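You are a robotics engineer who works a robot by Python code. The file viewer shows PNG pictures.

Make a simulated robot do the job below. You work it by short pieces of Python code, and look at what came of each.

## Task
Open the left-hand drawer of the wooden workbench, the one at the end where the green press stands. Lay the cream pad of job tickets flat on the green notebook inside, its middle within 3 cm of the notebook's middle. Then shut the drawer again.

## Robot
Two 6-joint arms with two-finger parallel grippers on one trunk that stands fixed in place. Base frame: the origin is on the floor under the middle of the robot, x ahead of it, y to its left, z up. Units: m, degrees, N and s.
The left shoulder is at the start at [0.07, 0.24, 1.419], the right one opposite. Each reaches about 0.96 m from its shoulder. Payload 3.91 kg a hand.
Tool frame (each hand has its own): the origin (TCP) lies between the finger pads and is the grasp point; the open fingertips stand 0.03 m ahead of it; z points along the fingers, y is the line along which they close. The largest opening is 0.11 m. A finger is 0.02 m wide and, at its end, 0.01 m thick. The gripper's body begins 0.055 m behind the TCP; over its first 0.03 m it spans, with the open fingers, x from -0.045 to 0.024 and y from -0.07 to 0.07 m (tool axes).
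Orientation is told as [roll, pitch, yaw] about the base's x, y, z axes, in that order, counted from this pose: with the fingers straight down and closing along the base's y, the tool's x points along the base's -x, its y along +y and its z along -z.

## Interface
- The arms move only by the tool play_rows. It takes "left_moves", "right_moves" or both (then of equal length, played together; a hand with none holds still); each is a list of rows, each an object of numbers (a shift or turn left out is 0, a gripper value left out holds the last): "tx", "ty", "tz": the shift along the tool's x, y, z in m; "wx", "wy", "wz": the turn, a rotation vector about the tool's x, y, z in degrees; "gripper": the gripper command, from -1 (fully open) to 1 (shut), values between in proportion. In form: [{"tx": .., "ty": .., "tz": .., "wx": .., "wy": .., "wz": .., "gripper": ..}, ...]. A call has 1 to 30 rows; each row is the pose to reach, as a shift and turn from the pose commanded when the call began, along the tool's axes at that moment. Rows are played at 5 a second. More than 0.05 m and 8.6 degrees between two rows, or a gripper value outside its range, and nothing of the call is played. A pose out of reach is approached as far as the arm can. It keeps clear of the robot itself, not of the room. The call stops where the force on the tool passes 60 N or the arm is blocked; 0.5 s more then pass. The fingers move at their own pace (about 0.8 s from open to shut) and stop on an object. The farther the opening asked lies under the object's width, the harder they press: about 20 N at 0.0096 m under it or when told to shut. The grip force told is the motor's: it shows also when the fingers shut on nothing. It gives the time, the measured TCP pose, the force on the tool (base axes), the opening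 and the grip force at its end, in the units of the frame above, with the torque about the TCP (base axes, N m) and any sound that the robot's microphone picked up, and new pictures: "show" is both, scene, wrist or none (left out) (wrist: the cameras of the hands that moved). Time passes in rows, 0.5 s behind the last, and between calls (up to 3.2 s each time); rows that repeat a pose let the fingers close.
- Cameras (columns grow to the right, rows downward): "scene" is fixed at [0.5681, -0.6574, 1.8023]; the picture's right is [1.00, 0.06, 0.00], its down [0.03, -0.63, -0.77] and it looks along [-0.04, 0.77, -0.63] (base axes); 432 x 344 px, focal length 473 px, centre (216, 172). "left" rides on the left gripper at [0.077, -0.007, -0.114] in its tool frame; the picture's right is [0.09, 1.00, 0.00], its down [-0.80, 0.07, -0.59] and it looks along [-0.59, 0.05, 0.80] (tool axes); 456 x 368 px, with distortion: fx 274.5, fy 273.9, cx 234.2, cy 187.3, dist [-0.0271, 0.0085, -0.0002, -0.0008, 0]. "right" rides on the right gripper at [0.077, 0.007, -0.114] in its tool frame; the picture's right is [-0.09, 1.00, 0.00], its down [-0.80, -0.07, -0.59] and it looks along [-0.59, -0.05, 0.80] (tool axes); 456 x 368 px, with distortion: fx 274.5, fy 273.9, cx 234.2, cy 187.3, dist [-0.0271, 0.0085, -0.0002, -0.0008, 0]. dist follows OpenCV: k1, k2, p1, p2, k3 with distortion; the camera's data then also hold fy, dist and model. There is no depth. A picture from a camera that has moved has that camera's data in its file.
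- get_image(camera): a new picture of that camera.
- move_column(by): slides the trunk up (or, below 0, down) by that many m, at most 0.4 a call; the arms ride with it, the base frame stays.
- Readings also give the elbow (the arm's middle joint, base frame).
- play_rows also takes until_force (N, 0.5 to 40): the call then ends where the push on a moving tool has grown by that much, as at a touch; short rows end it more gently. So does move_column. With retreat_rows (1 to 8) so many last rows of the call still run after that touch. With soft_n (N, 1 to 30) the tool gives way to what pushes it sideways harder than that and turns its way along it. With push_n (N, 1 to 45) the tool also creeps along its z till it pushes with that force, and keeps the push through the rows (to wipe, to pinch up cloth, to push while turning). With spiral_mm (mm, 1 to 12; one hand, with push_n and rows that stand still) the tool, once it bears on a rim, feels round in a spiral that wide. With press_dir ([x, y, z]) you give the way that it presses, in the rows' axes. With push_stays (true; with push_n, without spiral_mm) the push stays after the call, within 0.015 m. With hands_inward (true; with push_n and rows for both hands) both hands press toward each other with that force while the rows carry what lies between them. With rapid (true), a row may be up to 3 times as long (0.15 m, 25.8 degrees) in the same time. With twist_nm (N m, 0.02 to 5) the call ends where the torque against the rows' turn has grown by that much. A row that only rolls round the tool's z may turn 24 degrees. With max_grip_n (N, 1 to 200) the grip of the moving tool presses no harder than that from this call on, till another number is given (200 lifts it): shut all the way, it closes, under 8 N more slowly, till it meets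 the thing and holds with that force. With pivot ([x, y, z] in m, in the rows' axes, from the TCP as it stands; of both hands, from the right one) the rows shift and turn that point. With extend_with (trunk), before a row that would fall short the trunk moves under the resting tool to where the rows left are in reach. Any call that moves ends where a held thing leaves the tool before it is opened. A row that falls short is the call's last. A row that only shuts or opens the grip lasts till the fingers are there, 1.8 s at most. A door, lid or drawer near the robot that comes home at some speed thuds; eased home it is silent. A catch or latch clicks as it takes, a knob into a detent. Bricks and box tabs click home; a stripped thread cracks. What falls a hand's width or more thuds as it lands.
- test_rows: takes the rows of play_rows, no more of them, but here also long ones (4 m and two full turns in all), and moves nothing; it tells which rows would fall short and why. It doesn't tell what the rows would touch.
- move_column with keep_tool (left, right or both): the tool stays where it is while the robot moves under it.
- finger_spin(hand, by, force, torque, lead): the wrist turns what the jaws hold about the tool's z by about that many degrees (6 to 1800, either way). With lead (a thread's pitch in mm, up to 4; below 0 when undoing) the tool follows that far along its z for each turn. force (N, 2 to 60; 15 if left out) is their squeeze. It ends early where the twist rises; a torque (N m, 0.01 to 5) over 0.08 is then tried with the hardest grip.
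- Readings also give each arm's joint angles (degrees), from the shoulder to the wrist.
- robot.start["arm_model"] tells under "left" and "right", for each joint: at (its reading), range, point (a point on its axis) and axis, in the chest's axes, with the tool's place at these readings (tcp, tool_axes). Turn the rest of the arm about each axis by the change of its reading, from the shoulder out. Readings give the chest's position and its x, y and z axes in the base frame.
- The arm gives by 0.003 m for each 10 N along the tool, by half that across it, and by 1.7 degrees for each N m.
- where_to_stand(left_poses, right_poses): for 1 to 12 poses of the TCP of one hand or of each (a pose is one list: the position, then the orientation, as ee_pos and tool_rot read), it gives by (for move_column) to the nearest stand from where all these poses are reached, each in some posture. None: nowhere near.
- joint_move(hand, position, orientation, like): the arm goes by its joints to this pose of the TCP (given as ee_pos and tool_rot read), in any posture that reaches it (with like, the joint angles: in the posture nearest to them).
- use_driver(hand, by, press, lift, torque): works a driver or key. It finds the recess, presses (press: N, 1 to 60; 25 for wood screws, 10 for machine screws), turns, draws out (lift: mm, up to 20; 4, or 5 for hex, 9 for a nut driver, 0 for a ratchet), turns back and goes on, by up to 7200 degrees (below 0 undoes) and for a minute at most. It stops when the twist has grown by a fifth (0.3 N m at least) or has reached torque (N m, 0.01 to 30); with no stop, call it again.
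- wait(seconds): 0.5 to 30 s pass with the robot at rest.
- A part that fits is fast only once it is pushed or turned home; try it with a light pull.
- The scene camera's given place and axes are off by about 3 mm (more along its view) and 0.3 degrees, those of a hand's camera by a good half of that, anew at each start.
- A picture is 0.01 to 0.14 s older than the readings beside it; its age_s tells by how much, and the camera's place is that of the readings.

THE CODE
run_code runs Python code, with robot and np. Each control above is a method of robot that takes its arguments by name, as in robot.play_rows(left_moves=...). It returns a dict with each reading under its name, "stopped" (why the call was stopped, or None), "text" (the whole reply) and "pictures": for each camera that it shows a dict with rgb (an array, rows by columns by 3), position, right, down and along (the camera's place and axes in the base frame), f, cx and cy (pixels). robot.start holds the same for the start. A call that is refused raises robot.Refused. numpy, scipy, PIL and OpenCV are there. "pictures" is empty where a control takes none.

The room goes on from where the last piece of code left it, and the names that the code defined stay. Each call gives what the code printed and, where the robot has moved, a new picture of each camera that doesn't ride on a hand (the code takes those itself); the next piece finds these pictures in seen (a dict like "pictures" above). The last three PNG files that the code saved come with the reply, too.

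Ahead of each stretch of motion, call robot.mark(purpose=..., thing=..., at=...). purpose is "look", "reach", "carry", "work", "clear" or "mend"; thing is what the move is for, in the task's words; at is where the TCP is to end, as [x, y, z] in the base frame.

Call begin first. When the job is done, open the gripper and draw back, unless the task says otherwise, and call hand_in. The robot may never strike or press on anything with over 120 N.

Request:
begin()

```text
The code runs in /workdir/runs/start0.
t: 0.0
left_ee_pos: [0.4296, 0.5517, 1.1326]
left_tool_rot: [0.0, 0.1, 0.1]
left_ft_force: [-0.2, -0.7, 0.2]
left_wrist_torque: [0.02, 0.05, 0.0]
left_width: 0.1102
left_grasp_force: 0.1
left_joint angles: [-10.8, 85.3, 0.0, 109.3, 81.9, -81.3, 19.4]
left_elbow: [0.083, 0.6479, 1.3814]
right_ee_pos: [0.7241, -0.2394, 1.1024]
right_tool_rot: [-0.1, 0.1, 0.0]
right_ft_force: [0.1, 0.3, -0.3]
right_wrist_torque: [-0.03, -0.01, 0.01]
right_width: 0.1101
right_grasp_force: 0.0
right_joint angles: [47.8, 0.1, 0.0, 67.7, 0.1, -115.4, 0.0]
right_elbow: [0.386, -0.2411, 1.1573]
trunk travel left (down, up): [-0.914, 0.026]
chest position: [0.0035, 0.0013, 1.4186]
chest axes: [[1.0, 0.0, -0.0029], [0.0, 1.0, -0.0016], [0.0029, 0.0016, 1.0]]
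at 0 s; pictures: scene
```

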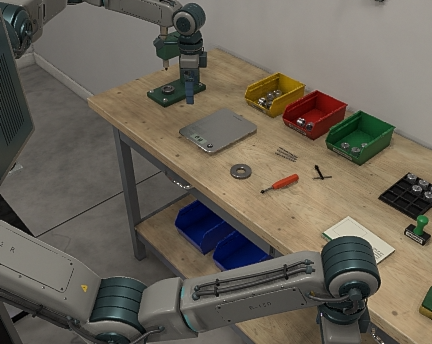

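```python
from PIL import Image
import numpy as np
print(robot.start.keys())
print(robot.start['arm_model'])
def save(p,name,s=2):
    im=Image.fromarray(p['rgb']); im=im.resize((im.width*s,im.height*s),Image.LANCZOS); im.save(name)
P={}
for c in ['scene','left','right']:
    r=robot.get_image(camera=c)
    P[c]=r['pictures'][c]
    print({k:v for k,v in P[c].items() if k!='rgb'})
    save(P[c],c+'.png',3 if c=='scene' else 2)
```

```text
dict_keys(['stopped', 'text', 't', 'left_ee_pos', 'left_tool_rot', 'left_ft_force', 'left_wrist_torque', 'left_width', 'left_grasp_force', 'left_joint angles', 'left_elbow', 'right_ee_pos', 'right_tool_rot', 'right_ft_force', 'right_wrist_torque', 'right_width', 'right_grasp_force', 'right_joint angles', 'right_elbow', 'trunk travel left (down, up)', 'chest position', 'chest axes', 'pictures', 'arm_model'])
{'left': {'at': [-10.79, 85.29, 0.0, 109.27, 81.92, -81.31, 19.41], 'range': [[-66.0, 170.0], [-23.0, 147.0], [0.0, 0.0], [2.0, 144.0], [-164.0, 164.0], [-115.0, 115.0], [-172.0, 172.0]], 'point': [[0.0658, 0.1636, 0.0011], [0.0658, 0.2378, 0.0013], [0.064, 0.3604, -0.0085], [0.0793, 0.6465, -0.0349], [0.1929, 0.6274, -0.0547], [0.4213, 0.5469, -0.0909], [0.4215, 0.547, -0.1459]], 'axis': [[0.0, -1.0, -0.0016], [0.9829, 0.0003, -0.1844], [0.0, 0.0, 0.0], [-0.1837, -0.0807, -0.9797], [-0.9328, 0.3287, 0.1479], [-0.3329, -0.943, -0.0034], [-0.0043, -0.0021, 1.0]], 'slides': [False, False, False, False, False, False, False], 'tcp': [0.4221, 0.5473, -0.2809], 'tool_axes': [[-1.0, 0.0006, -0.0043], [0.0005, 1.0, 0.0021], [0.0043, 0.0021, -1.0]]}, 'right': {'at': [47.77, 0.07, 0.0, 67.69, 0.09, -115.35, 0.02], 'range': [[-66.0, 170.0], [-23.0, 147.0], [0.0, 0.0], [2.0, 144.0], [-164.0, 164.0], [-115.0, 115.0], [-172.0, 172.0]], 'point': [[0.0658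, -0.168, 0.0006], [0.0658, -0.2422, 0.0005], [0.1572, -0.2422, -0.0819], [0.3836, -0.2423, -0.2593], [0.4962, -0.2424, -0.2275], [0.7169, -0.2427, -0.1216], [0.7171, -0.2426, -0.1766]], 'axis': [[0.0, -1.0, -0.0016], [-0.6699, 0.0012, -0.7425], [0.0, 0.0, 0.0], [-0.0009, -1.0, -0.0007], [0.9016, -0.0011, 0.4326], [-0.0002, -1.0, -0.0022], [0.0049, 0.0022, -1.0]], 'slides': [False, False, False, False, False, False, False], 'tcp': [0.7178, -0.2423, -0.3116], 'tool_axes': [[-1.0, 0.0005, -0.0049], [0.0005, 1.0, 0.0022], [0.0049, 0.0022, -1.0]]}}
{'position': array([ 0.5681, -0.6574,  1.8023]), 'right': array([0.9985, 0.0551, 0.    ]), 'down': array([ 0.0349, -0.6323, -0.7739]), 'along': array([-0.0426,  0.7728, -0.6333]), 'f': 472.6, 'cx': 216.0, 'cy': 172.0, 'age_s': 0.094}
{'position': array([0.3529, 0.5436, 1.2466]), 'right': array([-0.0886,  0.9961, -0.0012]), 'down': array([0.8021, 0.0721, 0.5929]), 'along': array([ 0.5906,  0.0515, -0.8053]), 'f': 274.5, 'cx': 234.2, 'cy': 187.3, 'fy': 273.9, 'dist': array([-0.0271,  0.0085, -0.0002, -0.0008,  0.    ]), 'model': 'radial', 'age_s': 0.083}
{'position': array([ 0.6477, -0.2321,  1.2174]), 'right': array([ 0.0895,  0.996 , -0.0014]), 'down': array([ 0.802 , -0.0712,  0.5931]), 'along': array([ 0.5906, -0.0542, -0.8052]), 'f': 274.5, 'cx': 234.2, 'cy': 187.3, 'fy': 273.9, 'dist': array([-0.0271,  0.0085, -0.0002, -0.0008,  0.    ]), 'model': 'radial', 'age_s': 0.1}
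at 0 s; pictures: scene.png, left.png, right.png
```

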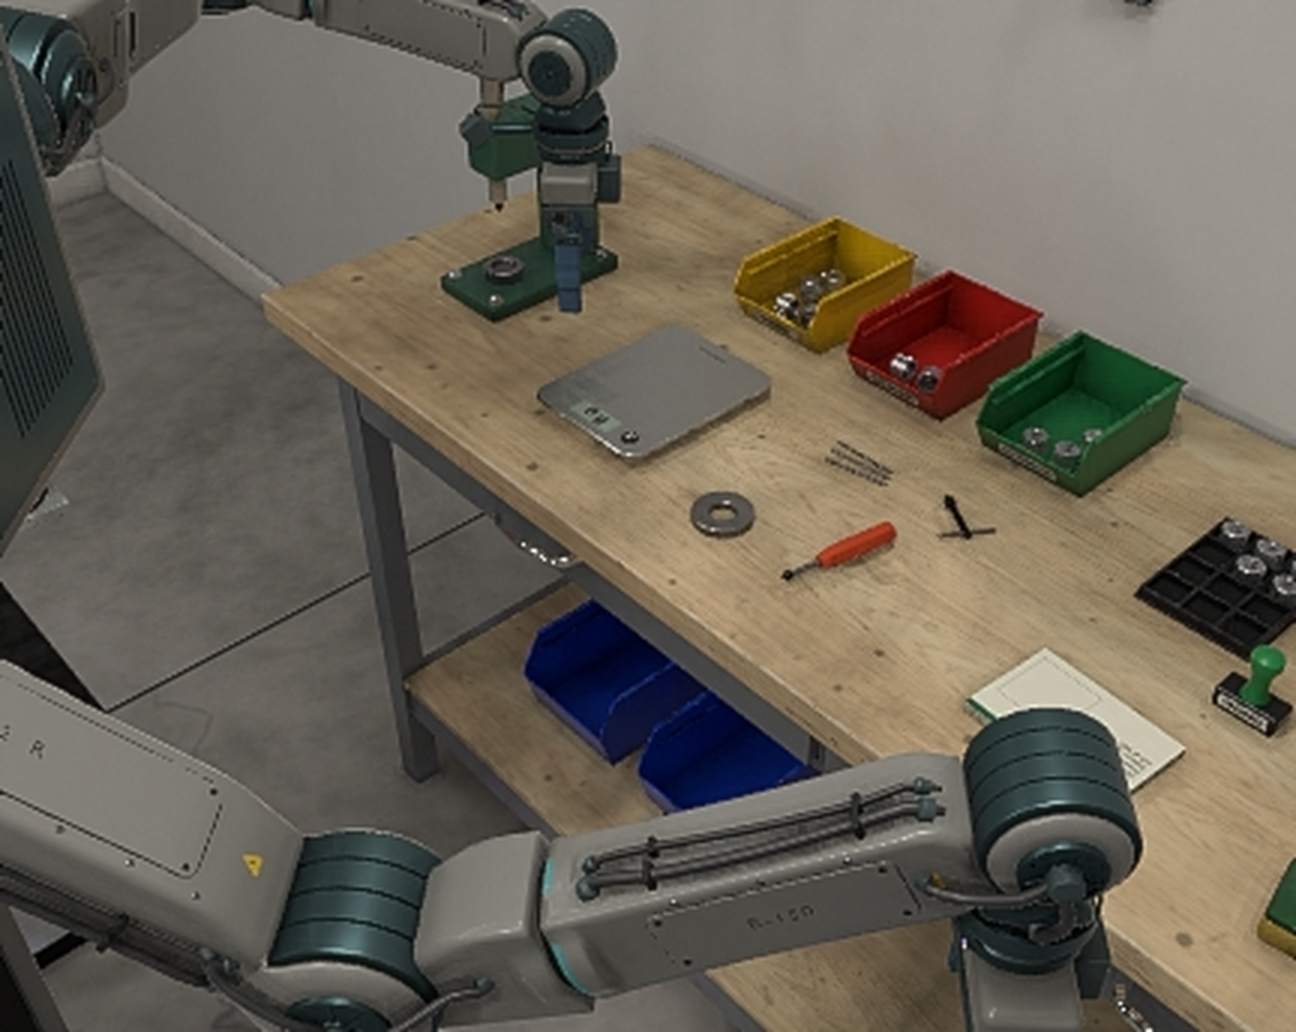

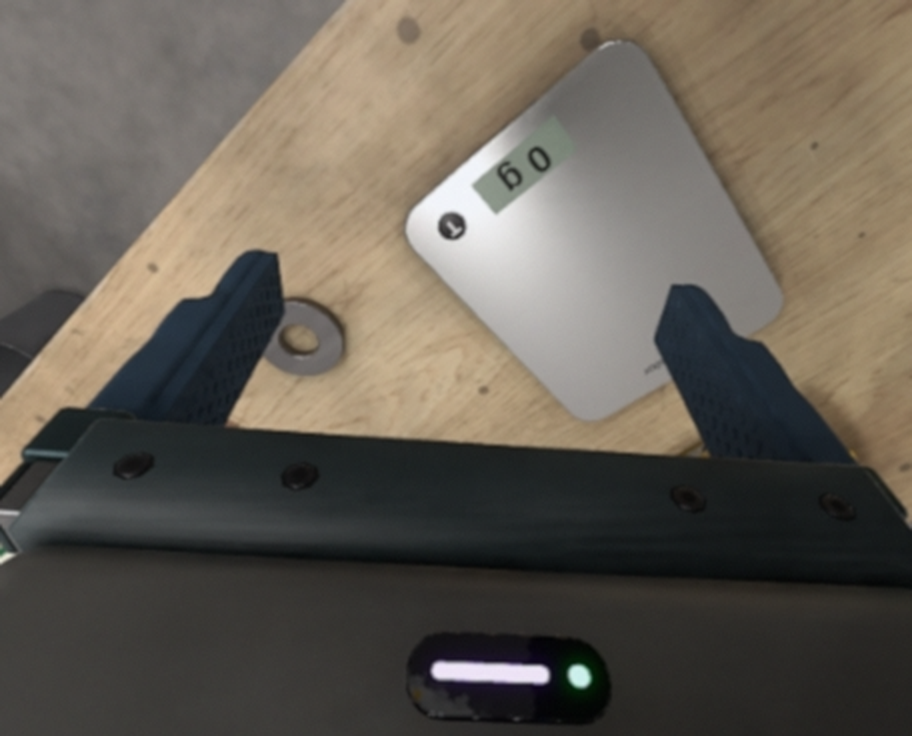

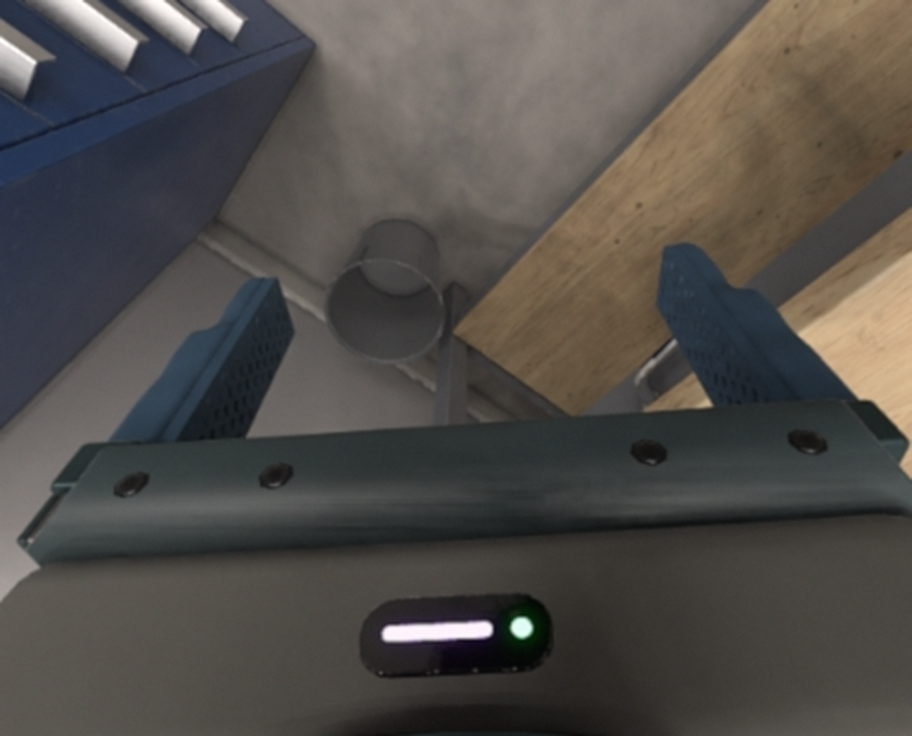

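```python
import cv2
from scipy.spatial.transform import Rotation as Rot
def ray(p,u,v):
    if 'dist' in p:
        K=np.array([[p['f'],0,p['cx']],[0,p['fy'],p['cy']],[0,0,1]])
        x,y=cv2.undistortPoints(np.array([[[u,v]]],float),K,np.array(p['dist'],float))[0,0]
    else:
        x=(u-p['cx'])/p['f']; y=(v-p['cy'])/p['f']
    d=x*np.array(p['right'])+y*np.array(p['down'])+np.array(p['along'])
    return np.array(p['position']),d/np.linalg.norm(d)
def onz(p,u,v,z):
    o,d=ray(p,u,v); return o+d*(z-o[2])/d[2]
def tri(*obs):
    A=np.zeros((3,3));b=np.zeros(3);rs=[]
    for p,u,v in obs:
        o,d=ray(p,u,v);M=np.eye(3)-np.outer(d,d);A+=M;b+=M@o;rs.append((o,M))
    X=np.linalg.solve(A,b)
    return X,[round(float(np.linalg.norm(M@(X-o))),4) for o,M in rs]
def proj(p,X):
    d=np.array(X)-p['position']; c=np.array([d@p['right'],d@p['down'],d@p['along']])
    x,y=c[0]/c[2],c[1]/c[2]
    if 'dist' in p:
        k1,k2,p1,p2,k3=p['dist'];r2=x*x+y*y;f=1+k1*r2+k2*r2*r2
        x,y=x*f+2*p1*x*y+p2*(r2+2*x*x),y*f+p1*(r2+2*y*y)+2*p2*x*y
        return np.array([p['cx']+p['f']*x,p['cy']+p['fy']*y])
    return np.array([p['cx']+p['f']*x,p['cy']+p['f']*y])
def crop(p,u0,v0,u1,v1,s,name):
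    im=Image.fromarray(p['rgb'][v0:v1,u0:u1]); im=im.resize((im.width*s,im.height*s),Image.BICUBIC); im.save(name)
S=P['scene'];L=P['left'];R=P['right']
f3=lambda a:(a+.5)/3-.5
f2=lambda a:(a+.5)/2-.5
print('washer',tri((S,f3(722),f3(512)),(L,f2(300),f2(338))))
print('tare',tri((S,f3(629),f3(437)),(L,f2(452),f2(226))))
print('knot',tri((S,f3(532),f3(466)),(L,f2(408),f2(30))))
print('knot2',tri((S,f3(672),f3(582)),(L,f2(152),f2(268))))
crop(S,130,140,230,220,10,'a.png')
crop(S,300,200,432,344,7,'b.png')
crop(S,70,80,300,280,5,'c.png')
```

```text
washer (array([0.57882504, 0.44056123, 0.91088846]), [0.0019, 0.0019])
tare (array([0.47943122, 0.54447671, 0.92403647]), [0.0015, 0.0015])
knot (array([0.38008404, 0.51339822, 0.90588613]), [0.0011, 0.0011])
knot2 (array([0.53391467, 0.34221304, 0.90404643]), [0.001, 0.001])
at 0 s; pictures: a.png, b.png, c.png
```

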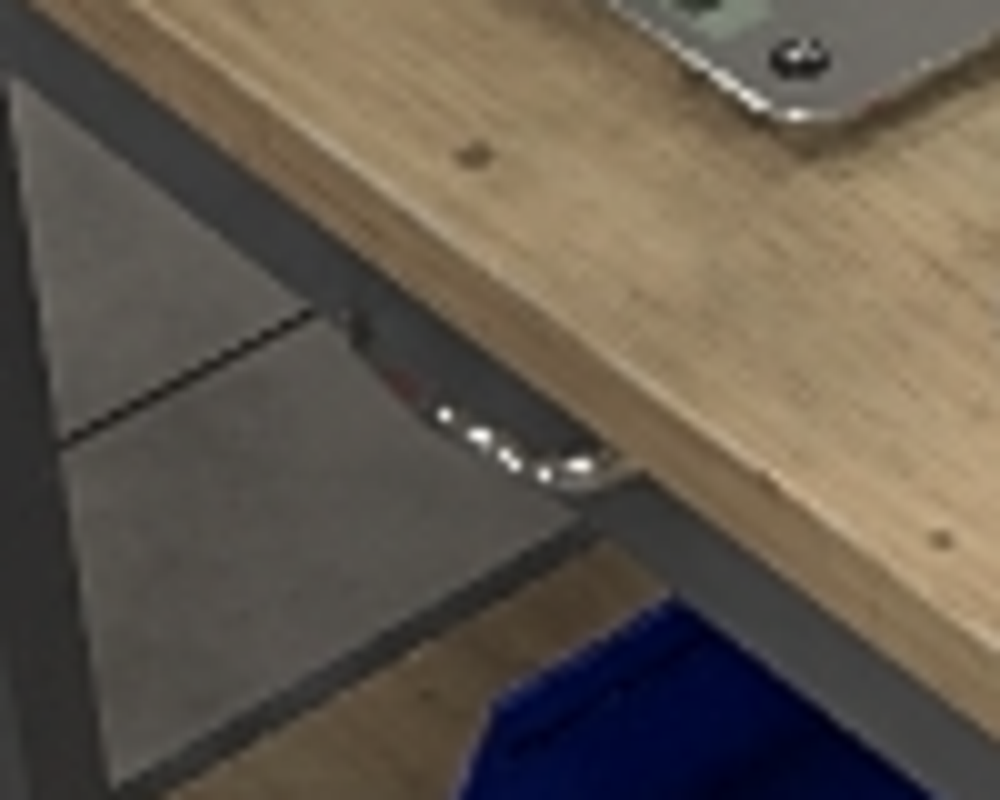

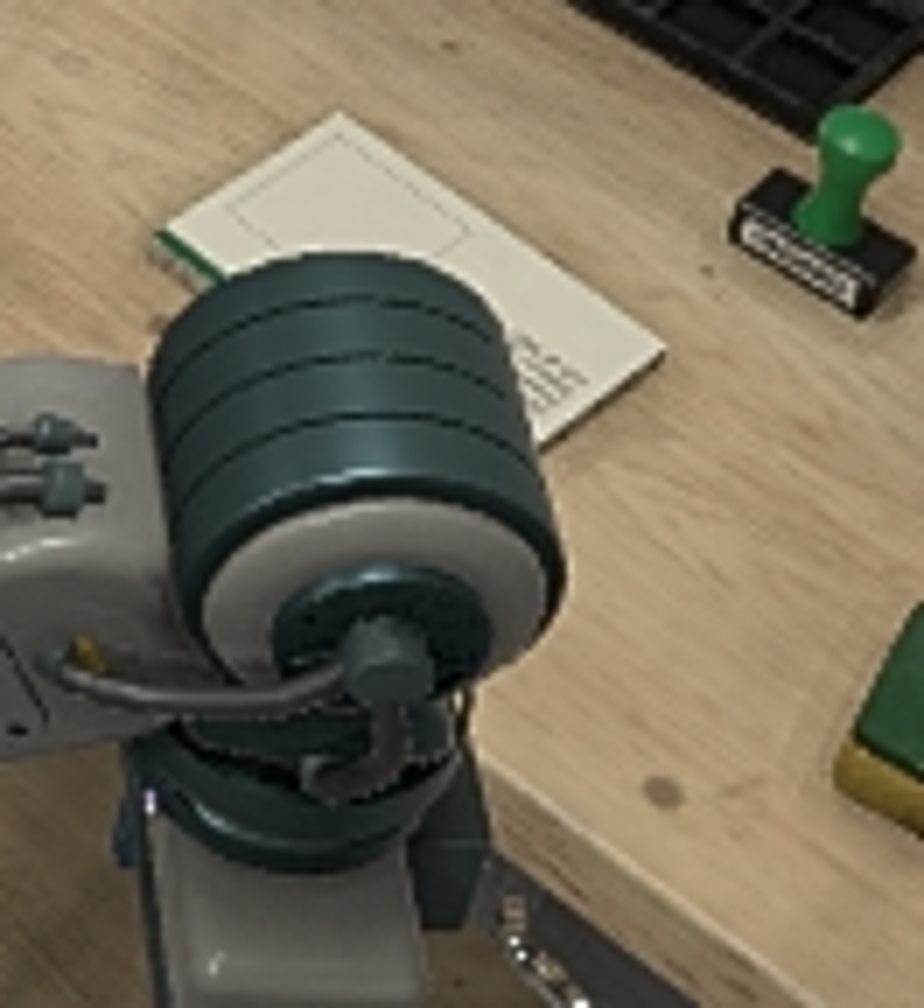

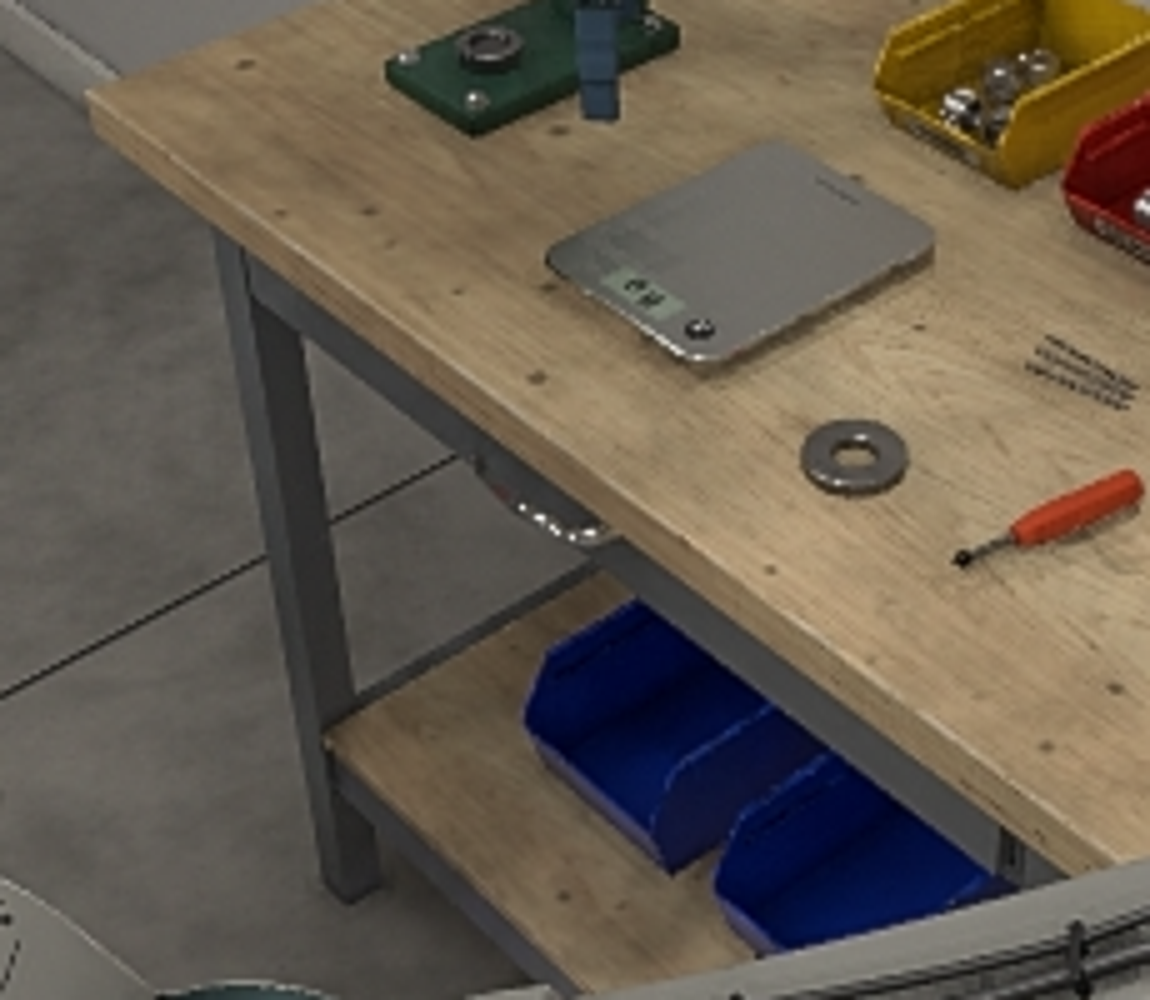

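```python
ZT=0.903
c5=lambda x,y:(70+(x+.5)/5-.5,80+(y+.5)/5-.5)
c7=lambda x,y:(300+(x+.5)/7-.5,200+(y+.5)/7-.5)
c10=lambda x,y:(130+(x+.5)/10-.5,140+(y+.5)/10-.5)
E=[onz(S,*c5(88,94),ZT),onz(S,*c10(170,8),ZT),onz(S,*c10(600,345),ZT),onz(S,*c10(995,640),ZT),onz(S,*c5(1130,853),ZT),onz(S,*c7(480,760),ZT),onz(S,*c7(810,1000),ZT)]
E=np.array(E);print(E)
EL=np.array([onz(L,f2(348),f2(0),ZT),onz(L,f2(200),f2(168),ZT),onz(L,f2(88),f2(297),ZT)]);print(EL)
m=E.mean(0);u,s,vt=np.linalg.svd(E-m);a=vt[0];a=a*np.sign(a[0]);n=np.array([-a[1],a[0],0]);print(a,n,np.degrees(np.arctan2(a[1],a[0])),(E-m)@n,(EL-m)@n)
O=E[0]-n*((E[0]-m)@n)
def B(X): X=np.array(X);return np.array([(X-O)@a,(X-O)@n,X[2]])
def W(s,t,z): return np.array([*(O+s*a+t*n)[:2],z])
print('O',O)
for nm,px in [('p1',c7(160,232)),('p2',c7(338,112)),('p3',c7(667,350)),('p4',c7(540,445))]:
    X=onz(S,*px,ZT+0.012);print(nm,X,B(X))
def ont(p,u,v,t):
    o,d=ray(p,u,v); k=(t-(o-O)@n)/(d@n); return B(o+k*d)
print('edge bottom',ont(S,*c10(600,440),0), ont(S,*c5(95,128),0))
for t in [-0.01,0,0.01,0.02,0.03,0.04,0.05]:
    print(t,'handle',ont(S,*c10(345,335),t).round(3),ont(S,*c10(480,435),t).round(3),ont(S,*c10(560,480),t).round(3),'front low',ont(S,*c5(255,295),t).round(3),ont(S,*c5(1000,875),t).round(3))
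print('robot',B([0,0,0]),B([.07,.24,1.4]),B([.07,-.24,1.4]))
print('leg foot',B(onz(S,*c5(345,905),0)),B(onz(S,*c5(325,885),0)),B(onz(S,*c5(380,885),0)))
crop(R,290,150,370,220,10,'a.png')
```

```text
[[ 0.00660671  0.84428374  0.903     ]
 [ 0.2716649   0.59077414  0.903     ]
 [ 0.42920313  0.42597662  0.903     ]
 [ 0.55142814  0.30379855  0.903     ]
 [ 0.7232509   0.14279865  0.903     ]
 [ 0.8715271  -0.01841328  0.903     ]
 [ 0.95352535 -0.09752994  0.903     ]]
[[0.36840754 0.48145098 0.903     ]
 [0.4624495  0.38770114 0.903     ]
 [0.56033807 0.28995018 0.903     ]]
[ 7.08066055e-01 -7.06146204e-01  8.67722317e-19] [0.7061462  0.70806606 0.        ] -44.92221868455687 [-0.00328382  0.00438448 -0.00105803 -0.00125945  0.00607398 -0.00337004
 -0.00148711] [-0.0047091 -0.0046828 -0.0047733]
O [0.00892556 0.8466089  0.903     ]
p1 [0.79424    0.19509179 0.915     ] [1.01612083 0.09322966 0.915     ]
p2 [0.86930583 0.26166763 0.915     ] [1.02226012 0.1933772  0.915     ]
p3 [0.9660634  0.14767615 0.915     ] [1.17126552 0.18098869 0.915     ]
p4 [0.91243507 0.10182633 0.915     ] [1.1656698  0.11065455 0.915     ]
edge bottom [5.91081858e-01 4.39516653e-17 8.62697783e-01] [-6.70177612e-03  7.31690802e-17  8.69418700e-01]
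-0.01 handle [ 0.473 -0.01   0.837] [ 0.543 -0.01   0.84 ] [ 0.583 -0.01   0.847] front low [ 0.22 -0.01  0.84] [ 0.935 -0.01   0.841]
0 handle [0.458 0.    0.823] [0.529 0.    0.825] [0.57  0.    0.833] front low [0.202 0.    0.825] [0.927 0.    0.826]
0.01 handle [0.443 0.01  0.808] [0.515 0.01  0.811] [0.557 0.01  0.818] front low [0.183 0.01  0.811] [0.919 0.01  0.812]
0.02 handle [0.428 0.02  0.793] [0.501 0.02  0.796] [0.543 0.02  0.804] front low [0.164 0.02  0.796] [0.912 0.02  0.797]
0.03 handle [0.413 0.03  0.779] [0.487 0.03  0.781] [0.53  0.03  0.789] front low [0.145 0.03  0.781] [0.904 0.03  0.782]
0.04 handle [0.398 0.04  0.764] [0.474 0.04  0.767] [0.517 0.04  0.775] front low [0.127 0.04  0.767] [0.896 0.04  0.768]
0.05 handle [0.383 0.05  0.75 ] [0.46  0.05  0.752] [0.504 0.05  0.76 ] front low [0.108 0.05  0.752] [0.888 0.05  0.753]
robot [ 0.59150977 -0.60575778  0.        ] [ 0.47159931 -0.38639169  1.4       ] [ 0.81054949 -0.7262634   1.4       ]
leg foot [0.07578121 0.06144264 0.        ] [0.04153437 0.0613058  0.        ] [0.07784549 0.10174787 0.        ]
at 0 s; pictures: a.png
```

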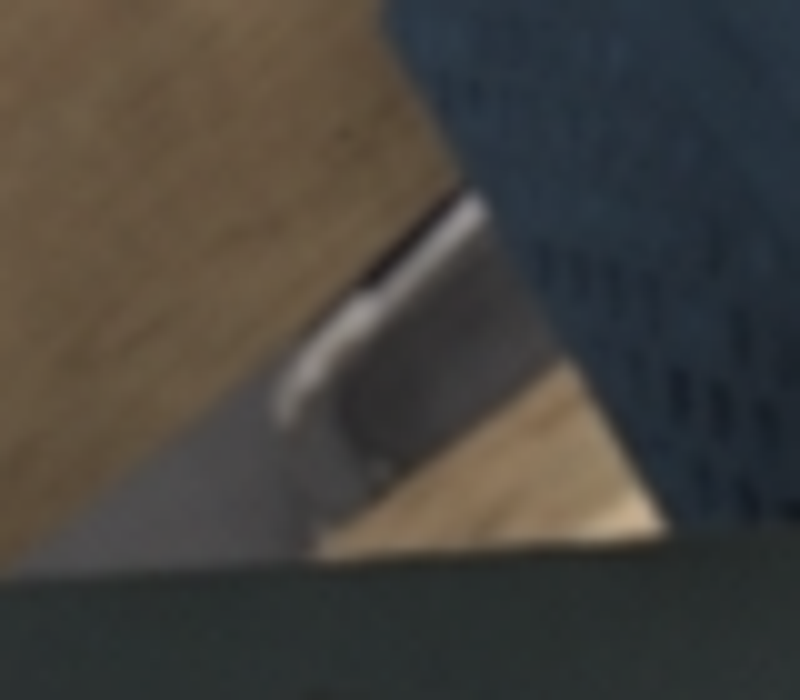

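```python
def plane_tz(p,u,v):
    o,d=ray(p,u,v); return np.array([(o-O)@n,o[2]]),np.array([d@n,d[2]])
def tz(ob1,ob2):
    o1,d1=plane_tz(*ob1);o2,d2=plane_tz(*ob2)
    k=np.linalg.solve(np.c_[d1,-d2],o2-o1);return o1+k[0]*d1
cr=lambda x,y:(290+(x+.5)/10-.5,150+(y+.5)/10-.5)
print('handle bar t,z',tz((R,*cr(420,245)),(S,*c10(480,440))),tz((R,*cr(420,245)),(S,*c7(545,975))))
print('front bottom',tz((R,*cr(150,455)),(S,*c5(800,725))))
print('top lower edge',tz((R,*cr(440,455)),(S,*c10(600,440))))
print('cabinet foot',onz(R,f2(315),f2(45),0),onz(R,f2(215),f2(218),0))
AM=robot.start['arm_model']
chest0=np.array(robot.start['chest position']);CA=np.array(robot.start['chest axes'])
def fk(h,q,cz=None,full=False):
    m=AM[h];T=np.eye(4);pts=[]
    for i in range(7):
        ax=np.array(m['axis'][i]);pt=np.array(m['point'][i])
        pts.append(T[:3,:3]@pt+T[:3,3])
        if np.linalg.norm(ax)<.5: continue
        Rm=Rot.from_rotvec(ax/np.linalg.norm(ax)*np.radians(q[i]-m['at'][i])).as_matrix()
        Ti=np.eye(4);Ti[:3,:3]=Rm;Ti[:3,3]=pt-Rm@pt;T=T@Ti
    p=T[:3,:3]@np.array(m['tcp'])+T[:3,3];Rm=T[:3,:3]@np.array(m['tool_axes']).T
    c=chest0.copy()
    if cz is not None:c[2]=cz
    if full: return [c+CA.T@x for x in pts]+[c+CA.T@p]
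    return c+CA.T@p,CA.T@Rm
print(fk('left',AM['left']['at']))
R0=np.diag([-1.,1,-1])
def rpy2R(r): return Rot.from_euler('xyz',r,degrees=True).as_matrix()@R0
def R2rpy(M): return Rot.from_matrix(M@R0.T).as_euler('xyz',degrees=True)
from scipy.optimize import least_squares
idx=[0,1,3,4,5,6]
def ik(h,p,M,q0,cz=None):
    rg=np.array(AM[h]['range'])[idx]
    def f(x):
        q=np.zeros(7);q[idx]=x;pp,MM=fk(h,q,cz)
        return np.r_[pp-p,0.2*Rot.from_matrix(MM@M.T).as_rotvec()]
    x0=np.clip(np.array(q0,float)[idx],rg[:,0]+.01,rg[:,1]-.01)
    r=least_squares(f,x0,bounds=(rg[:,0],rg[:,1]),x_scale=50)
    q=np.zeros(7);q[idx]=r.x
    return q,np.linalg.norm(r.fun)
def orient(yaw,down,roll):
    # fingers point toward azimuth yaw, 'down' deg below level; roll 0 = camera below/near, about tool z
    return Rot.from_euler('z',yaw,degrees=True).as_matrix()@Rot.from_euler('y',-(90-down),degrees=True).as_matrix()@R0@Rot.from_euler('z',roll,degrees=True).as_matrix()
np.set_printoptions(precision=3,suppress=True,linewidth=150)
def lerp_path(poses,N=12):
    out=[]
    for (p0,M0),(p1,M1) in zip(poses[:-1],poses[1:]):
        rv=Rot.from_matrix(M1@M0.T).as_rotvec()
        for k in range(1,N+1):
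            out.append((p0+(p1-p0)*k/N,Rot.from_rotvec(rv*k/N).as_matrix()@M0))
    return out
def track(h,path,q,cz=None,every=3):
    for i,(p,M) in enumerate(path):
        q,e=ik(h,p,M,q,cz)
        if i%every==every-1 or e>1e-3:
            F=fk(h,q,cz,True);print(i,B(p),q.round(0),round(e,4),'elb',F[3],'wr',F[5])
    return q
p0=np.array(robot.start['left_ee_pos']);M0=rpy2R(robot.start['left_tool_rot']);print(B(p0))
for roll in [90,-90]:
    Mh=orient(28,12,roll);print('roll',roll,'x',Mh[:,0])
    track('left',lerp_path([(p0,M0),(W(.46,-.12,1.0),orient(20,50,roll*.6)),(W(.45,-.12,.83),Mh),(W(.49,.01,.8),Mh),(W(.49,-.27,.8),Mh)],6),AM['left']['at'])
```

```text
handle bar t,z [0.16397171 0.58325371] [0.18973973 0.54897498]
front bottom [0.16703262 0.57682075]
top lower edge [0.05242688 0.78918342]
cabinet foot [ 0.7284463  -0.53755793  0.        ] [ 1.04384707 -0.85227102  0.        ]
(array([0.42478539, 0.54815056, 1.13560023]), array([[-1.00001247e+00,  5.06090000e-04,  1.40000000e-03],
       [ 5.93120000e-04,  1.00000336e+00,  5.00000000e-04],
       [-1.40096000e-03,  4.98550000e-04, -1.00001583e+00]]))
[0.506 0.088 1.133]
roll 90 x [-0.469  0.883 -0.   ]
0 [0.498 0.054 1.111] [-20.  90.   0. 116.  75. -72.  24.] 0.0155 elb [0.088 0.649 1.412] wr [0.4   0.511 1.296]
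1 [0.491 0.019 1.088] [-28.  90.   0. 123.  60. -68.  32.] 0.029 elb [0.087 0.649 1.41 ] wr [0.363 0.468 1.265]
2 [ 0.483 -0.016  1.066] [-38.  90.   0. 131.  40. -66.  42.] 0.0343 elb [0.085 0.649 1.407] wr [0.311 0.429 1.231]
3 [ 0.475 -0.051  1.044] [-51.  90.   0. 136.  17. -64.  54.] 0.0302 elb [0.082 0.649 1.404] wr [0.249 0.404 1.198]
4 [ 0.468 -0.085  1.022] [-65.  90.   0. 138.  -7. -64.  63.] 0.0171 elb [0.078 0.649 1.401] wr [0.188 0.396 1.17 ]
5 [ 0.46 -0.12  1.  ] [-66.  72.   0. 137. -21. -58.  48.] 0.004 elb [-0.04   0.628  1.348] wr [0.137 0.391 1.143]
8 [ 0.455 -0.12   0.915] [-53.  30.   0. 119. -52. -39.  19.] 0.0 elb [-0.202  0.444  1.189] wr [0.103 0.364 1.014]
11 [ 0.45 -0.12  0.83] [ -43.   17.    0.   93. -114.  -38.   53.] 0.0 elb [-0.183  0.356  1.117] wr [0.079 0.357 0.869]
14 [ 0.47  -0.055  0.815] [ -35.   19.    0.   87. -110.  -35.   52.] 0.0 elb [-0.134  0.375  1.09 ] wr [0.139 0.389 0.854]
17 [0.49 0.01 0.8 ] [ -26.   21.    0.   79. -110.  -32.   53.] 0.0 elb [-0.079  0.388  1.067] wr [0.199 0.42  0.839]
20 [ 0.49 -0.13  0.8 ] [ -38.   11.    0.   87. -121.  -37.   55.] 0.0 elb [-0.161  0.314  1.088] wr [0.1   0.321 0.839]
23 [ 0.49 -0.27  0.8 ] [ -47.   -2.    0.   88. -141.  -44.   64.] 0.0 elb [-0.218  0.224  1.126] wr [0.001 0.222 0.839]
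roll -90 x [ 0.469 -0.883 -0.   ]
0 [0.498 0.054 1.111] [-20.  90.   0. 113.  80. -69.  37.] 0.0233 elb [0.088 0.649 1.412] wr [0.406 0.526 1.295]
1 [0.491 0.019 1.088] [-27.  90.   0. 120.  68. -63.  60.] 0.0449 elb [0.087 0.649 1.41 ] wr [0.374 0.487 1.263]
2 [ 0.483 -0.016  1.066] [-38.  90.   0. 128.  45. -58.  92.] 0.0552 elb [0.085 0.649 1.407] wr [0.319 0.442 1.226]
3 [ 0.475 -0.051  1.044] [-53.  90.   0. 135.  13. -57. 128.] 0.0489 elb [0.082 0.649 1.403] wr [0.246 0.411 1.188]
4 [ 0.468 -0.085  1.022] [-66.  90.   0. 137. -11. -60. 156.] 0.0275 elb [0.074 0.649 1.4  ] wr [0.182 0.401 1.162]
5 [ 0.46 -0.12  1.  ] [-66.  72.   0. 137. -21. -58. 156.] 0.004 elb [-0.04   0.628  1.349] wr [0.137 0.391 1.143]
8 [ 0.455 -0.12   0.915] [-55.  34.   0. 118. -57. -33. 172.] 0.0 elb [-0.198  0.466  1.206] wr [0.093 0.382 1.011]
9 [ 0.453 -0.12   0.887] [-50.  26.   0. 114. -60. -33. 172.] 0.0242 elb [-0.201  0.42   1.169] wr [0.103 0.363 0.982]
10 [ 0.452 -0.12   0.858] [-47.  21.   0. 110. -60. -34. 172.] 0.0518 elb [-0.194  0.389  1.142] wr [0.115 0.349 0.961]
11 [ 0.45 -0.12  0.83] [-43.  18.   0. 107. -59. -35. 172.] 0.0811 elb [-0.184  0.367  1.122] wr [0.128 0.339 0.943]
12 [ 0.457 -0.098  0.825] [-41.  20.   0. 105. -57. -34. 172.] 0.0788 elb [-0.168  0.376  1.113] wr [0.146 0.351 0.936]
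13 [ 0.463 -0.077  0.82 ] [-38.  21.   0. 103. -56. -34. 172.] 0.0767 elb [-0.151  0.384  1.105] wr [0.163 0.363 0.93 ]
14 [ 0.47  -0.055  0.815] [-35.  22.   0. 100. -55. -33. 172.] 0.0746 elb [-0.134  0.392  1.097] wr [0.181 0.375 0.924]
15 [ 0.477 -0.033  0.81 ] [-33.  23.   0.  98. -53. -31. 172.] 0.0727 elb [-0.117  0.398  1.09 ] wr [0.199 0.387 0.918]
16 [ 0.483 -0.012  0.805] [-30.  24.   0.  95. -52. -30. 172.] 0.0708 elb [-0.1    0.404  1.084] wr [0.217 0.4   0.913]
17 [0.49 0.01 0.8 ] [-27.  24.   0.  92. -51. -29. 172.] 0.0691 elb [-0.082  0.409  1.078] wr [0.235 0.413 0.907]
18 [ 0.49  -0.037  0.8  ] [-31.  21.   0.  96. -55. -30. 172.] 0.0715 elb [-0.113  0.385  1.082] wr [0.204 0.379 0.909]
19 [ 0.49  -0.083  0.8  ] [-35.  17.   0. 100. -59. -31. 172.] 0.0741 elb [-0.142  0.358  1.088] wr [0.173 0.346 0.913]
20 [ 0.49 -0.13  0.8 ] [-39.  13.   0. 103. -63. -30. 172.] 0.0774 elb [-0.169  0.328  1.097] wr [0.143 0.315 0.917]
21 [ 0.49  -0.177  0.8  ] [-43.   8.   0. 105. -67. -29. 172.] 0.0817 elb [-0.194  0.295  1.11 ] wr [0.113 0.285 0.922]
22 [ 0.49  -0.223  0.8  ] [-47.   3.   0. 107. -71. -27. 172.] 0.0873 elb [-0.217  0.261  1.126] wr [0.085 0.257 0.928]
23 [ 0.49 -0.27  0.8 ] [-51.  -2.   0. 108. -75. -25. 172.] 0.0943 elb [-0.236  0.227  1.145] wr [0.057 0.229 0.934]
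at 0 s; pictures: none, as the robot has not moved
```

```python
def rows_from(pc,Mc,path,grip=None):
    rows=[]
    for i,(p,M) in enumerate(path):
        d=Mc.T@(p-pc);w=np.degrees(Rot.from_matrix(Mc.T@M).as_rotvec())
        r=dict(tx=float(d[0]),ty=float(d[1]),tz=float(d[2]),wx=float(w[0]),wy=float(w[1]),wz=float(w[2]))
        if grip is not None:
            g=grip[i] if hasattr(grip,'__len__') else grip
            if g is not None:r['gripper']=float(g)
        rows.append(r)
    return rows
gv=lambda w:1-2*w/0.11
from scipy.special import comb
def ease(N,k=0.25):
    x=np.linspace(0,1,1001);v=np.minimum(1,np.minimum(x,1-x)/k+0.05);c=np.cumsum(v);c=(c-c[0])/(c[-1]-c[0])
    return np.interp(np.arange(1,N+1)/N,x,c)
def bez(pts,u):
    k=len(pts)-1;return sum(comb(k,i)*u**i*(1-u)**(k-i)*np.array(pts[i],float) for i in range(k+1))
def slerp(Ma,Mb,u): return Rot.from_rotvec(Rot.from_matrix(Mb@Ma.T).as_rotvec()*u).as_matrix()@Ma
def curve(pts,Ma,Mb,N,u0=0,u1=1):
    return [(bez(pts,u),slerp(Ma,Mb,np.clip((u-u0)/(u1-u0),0,1))) for u in ease(N)]
def steps(pc,Mc,path):
    ps=[(pc,Mc)]+list(path)
    return max(np.linalg.norm(b[0]-a_[0]) for a_,b in zip(ps[:-1],ps[1:])),max(np.degrees(Rot.from_matrix(b[1]@a_[1].T).magnitude()) for a_,b in zip(ps[:-1],ps[1:]))
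Mh=orient(30,10,90)
pA=W(.455,-.11,.97)
path1=curve([p0,[.47,.40,1.10],[.34,.36,1.0],pA],M0,Mh,24)
print(steps(p0,M0,path1))
q=track('left',path1,AM['left']['at'],every=2)
print(robot.test_rows(left_moves=rows_from(p0,M0,path1))['text'])
for cz in [1.26]:
    print('cz',cz)
    q1=track('left',lerp_path([(W(.455,-.11,.81),Mh),(W(.49,.01,.795),Mh),(W(.49,-.29,.795),Mh)],6),q,cz)
    for th in [25,30,35]:
      for roll in [0,180]:
        Mp=orient(-49.5,90-th,roll);tip=W(1.095,.137,.911)
        qq,e=ik('left',tip-Mp[:,2]*0.026,Mp,[50,0,0,30,-20,-70,0],cz);print(th,roll,qq.round(0),round(e,4))
# own body check at present trunk height
pl=[(bez([p0,[.47,.40,1.10],[.34,.36,1.0],pA],u),slerp(M0,Mh,u)) for u in np.linspace(0,1,9)[1:]]+[(W(.49,t,.955),Mh) for t in [-.1,-.15,-.2,-.23,-.26,-.29,-.32]]
print(robot.test_rows(left_moves=rows_from(p0,M0,pl))['text'])
```

```text
(np.float64(0.019801547152761986), np.float64(5.217801961559702))
1 [0.515 0.083 1.13 ] [ -4.  76.   0. 110.  73. -91.  18.] 0.0 elb [0.083 0.636 1.316] wr [0.429 0.536 1.32 ]
3 [0.536 0.068 1.123] [ -0.  68.   0. 115.  63. -98.  18.] 0.0 elb [0.088 0.619 1.264] wr [0.424 0.497 1.312]
5 [0.56  0.043 1.11 ] [   1.   57.    0.  121.   46. -105.   14.] 0.0 elb [0.092 0.584 1.198] wr [0.409 0.441 1.293]
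7 [0.577 0.014 1.091] [  -2.   46.    0.  128.   27. -108.    6.] 0.0 elb [0.079 0.536 1.136] wr [0.382 0.389 1.265]
9 [ 0.582 -0.014  1.071] [  -8.   36.    0.  132.    8. -105.   -5.] 0.0 elb [0.043 0.482 1.089] wr [0.346 0.347 1.231]
11 [ 0.578 -0.041  1.05 ] [-17.  28.   0. 135.  -9. -94. -14.] 0.0 elb [-0.015  0.43   1.066] wr [0.304 0.318 1.193]
13 [ 0.564 -0.065  1.029] [-26.  22.   0. 135. -22. -79. -18.] 0.0 elb [-0.082  0.391  1.069] wr [0.258 0.301 1.151]
15 [ 0.542 -0.085  1.009] [-36.  19.   0. 133. -35. -63. -15.] 0.0 elb [-0.142  0.375  1.095] wr [0.21  0.298 1.109]
17 [ 0.514 -0.1    0.992] [-44.  20.   0. 129. -51. -50.  -4.] 0.0 elb [-0.185  0.381  1.13 ] wr [0.162 0.308 1.066]
19 [ 0.484 -0.108  0.979] [-50.  23.   0. 124. -70. -44.  13.] 0.0 elb [-0.206  0.4    1.161] wr [0.123 0.328 1.031]
21 [ 0.463 -0.11   0.972] [-52.  25.   0. 120. -82. -44.  24.] 0.0 elb [-0.212  0.415  1.178] wr [0.1   0.346 1.011]
23 [ 0.455 -0.11   0.97 ] [-53.  26.   0. 118. -87. -44.  29.] 0.0 elb [-0.213  0.422  1.184] wr [0.091 0.354 1.003]
every row is in reach
cz 1.26
2 [ 0.473 -0.05   0.802] [-46.  31.   0. 114. -78. -43.  25.] 0.0 elb [-0.168  0.449  1.   ] wr [0.146 0.384 0.835]
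5 [0.49  0.01  0.795] [-38.  34.   0. 108. -72. -41.  22.] 0.0 elb [-0.123  0.466  0.978] wr [0.201 0.414 0.828]
8 [ 0.49  -0.14   0.795] [-50.  15.   0. 117. -95. -38.  27.] 0.0 elb [-0.223  0.346  0.993] wr [0.095 0.308 0.828]
11 [ 0.49  -0.29   0.795] [ -63.   -8.    0.  116. -138.  -36.   54.] 0.0 elb [-0.285  0.182  1.061] wr [-0.011  0.202  0.828]
25 0 [ 71.   0.   0.  16.  20. -71. -53.] 0.0
25 180 [ 71.   0.   0.  16.  20. -71. 127.] 0.0
30 0 [ 65.   1.   0.  26.  24. -73. -54.] 0.0
30 180 [ 65.   1.   0.  26.  24. -73. 126.] 0.0
35 0 [ 62.   2.   0.  32.  29. -72. -55.] 0.0
35 180 [ 62.   2.   0.  32.  29. -72. 125.] 0.0
left hand would fall short: row 15 (row 15: joint 1 at its end (1 is at the shoulder); short by 0.005 m and 0.0 degrees; no clear posture reaches the last pose from here; it does with the tool turned by [7.0, -13.0, 0.0] degrees about the base axes; with extend_with the robot looks for a place from which the rows are in reach)
at 0 s; pictures: scene
```

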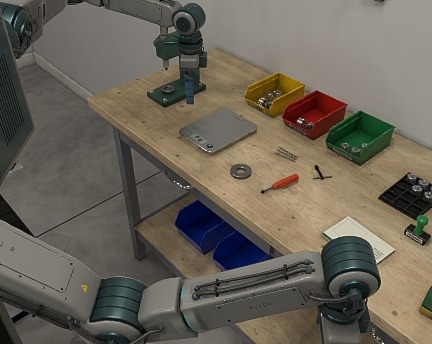

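```python
robot.mark(purpose='reach',thing='handle of the left-hand drawer',at=W(.49,.015,.8).tolist())
g=np.linspace(-1,gv(0.055),len(path1))
r=robot.play_rows(left_moves=rows_from(p0,M0,path1,g),show='wrist')
print(r['text']);L1=r['pictures']['left'];save(L1,'l.png',2)
```

```text
t: 6.0
left_ee_pos: [0.25, 0.447, 0.9705]
left_tool_rot: [79.9, -0.1, -60.3]
left_ft_force: [-0.5, 0.4, -0.2]
left_wrist_torque: [0.03, 0.01, 0.0]
left_width: 0.055
left_grasp_force: 0.1
left_joint angles: [-54.2, 26.3, 0.0, 118.6, -87.5, -44.5, 29.4]
left_elbow: [-0.2155, 0.4212, 1.1894]
right_ee_pos: [0.7243, -0.2397, 1.1021]
right_tool_rot: [-0.1, 0.1, 0.0]
right_ft_force: [0.7, 1.1, 0.1]
right_wrist_torque: [0.02, -0.01, 0.01]
right_width: 0.1101
right_grasp_force: 0.0
right_joint angles: [48.0, 0.0, 0.0, 67.1, -0.1, -115.1, 0.0]
right_elbow: [0.3874, -0.2386, 1.1624]
left joints allow a turn about the tool's z of: [200.0, -140.0]
trunk travel left (down, up): [-0.914, 0.026]
chest position: [0.0022, 0.0006, 1.42]
chest axes: [[1.0, 0.0, -0.0018], [0.0, 1.0, -0.0007], [0.0018, 0.0007, 1.0]]
at 6 s; pictures: scene, l.png
```

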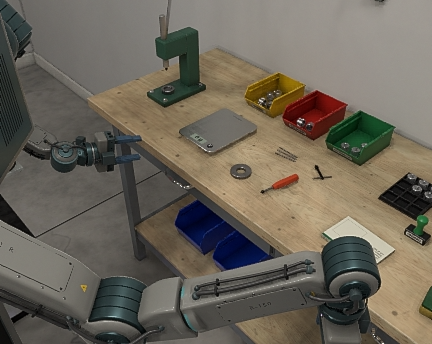

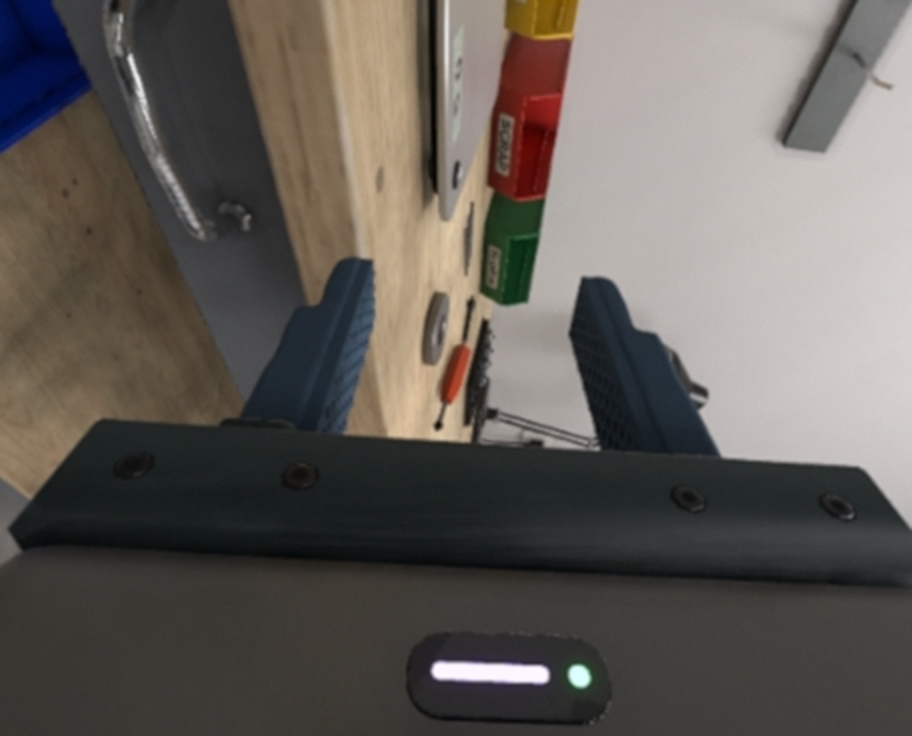

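```python
print(tri((L1,f2(200),f2(230)),(S,*c10(560,482))))
r=robot.move_column(by=-0.16)
print(r['text'])
L2=robot.get_image(camera='left')['pictures']['left'];save(L2,'l.png',2)
```

```text
(array([0.406, 0.477, 0.799]), [0.0032, 0.0032])
t: 8.6
left_ee_pos: [0.2509, 0.4466, 0.8112]
left_tool_rot: [79.8, -0.1, -60.3]
left_ft_force: [0.5, -0.3, -0.4]
left_wrist_torque: [0.02, 0.01, 0.0]
left_width: 0.055
left_grasp_force: 0.2
left_joint angles: [-54.3, 26.5, 0.0, 118.6, -87.3, -44.6, 29.4]
left_elbow: [-0.2148, 0.4227, 1.0297]
right_ee_pos: [0.7238, -0.2389, 0.9439]
right_tool_rot: [-0.1, 0.1, 0.0]
right_ft_force: [0.0, 0.0, -0.1]
right_wrist_torque: [0.01, 0.02, 0.03]
right_width: 0.1101
right_grasp_force: 0.0
right_joint angles: [48.0, 0.0, 0.0, 67.1, -0.1, -115.1, 0.0]
right_elbow: [0.3869, -0.2388, 1.0009]
trunk travel left (down, up): [-0.754, 0.186]
chest position: [0.0029, 0.0007, 1.2588]
chest axes: [[1.0, 0.0, -0.0016], [0.0, 1.0, -0.0007], [0.0016, 0.0007, 1.0]]
at 9 s; pictures: scene, l.png
```

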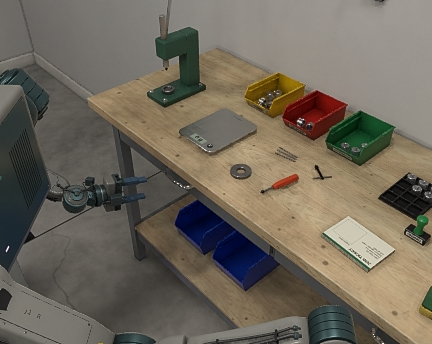

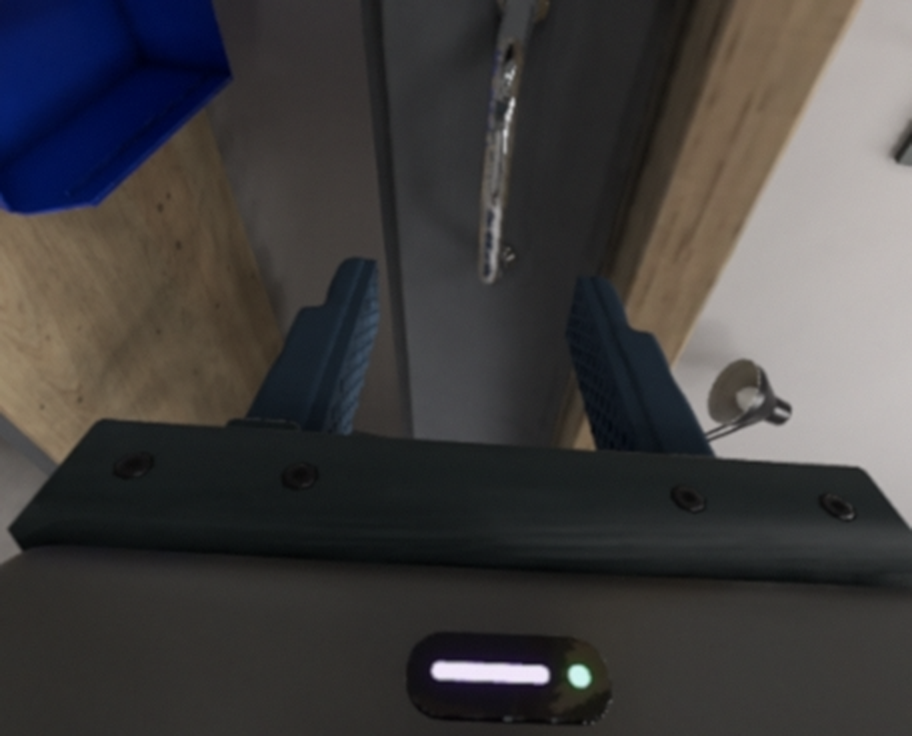

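```python
crop(L1,40,0,150,130,8,'a.png')
crop(L2,205,0,315,150,7,'b.png')
S2=seen['scene']
crop(S2,310,205,410,285,10,'c.png')
```

```text
at 9 s; pictures: a.png, b.png, c.png
```

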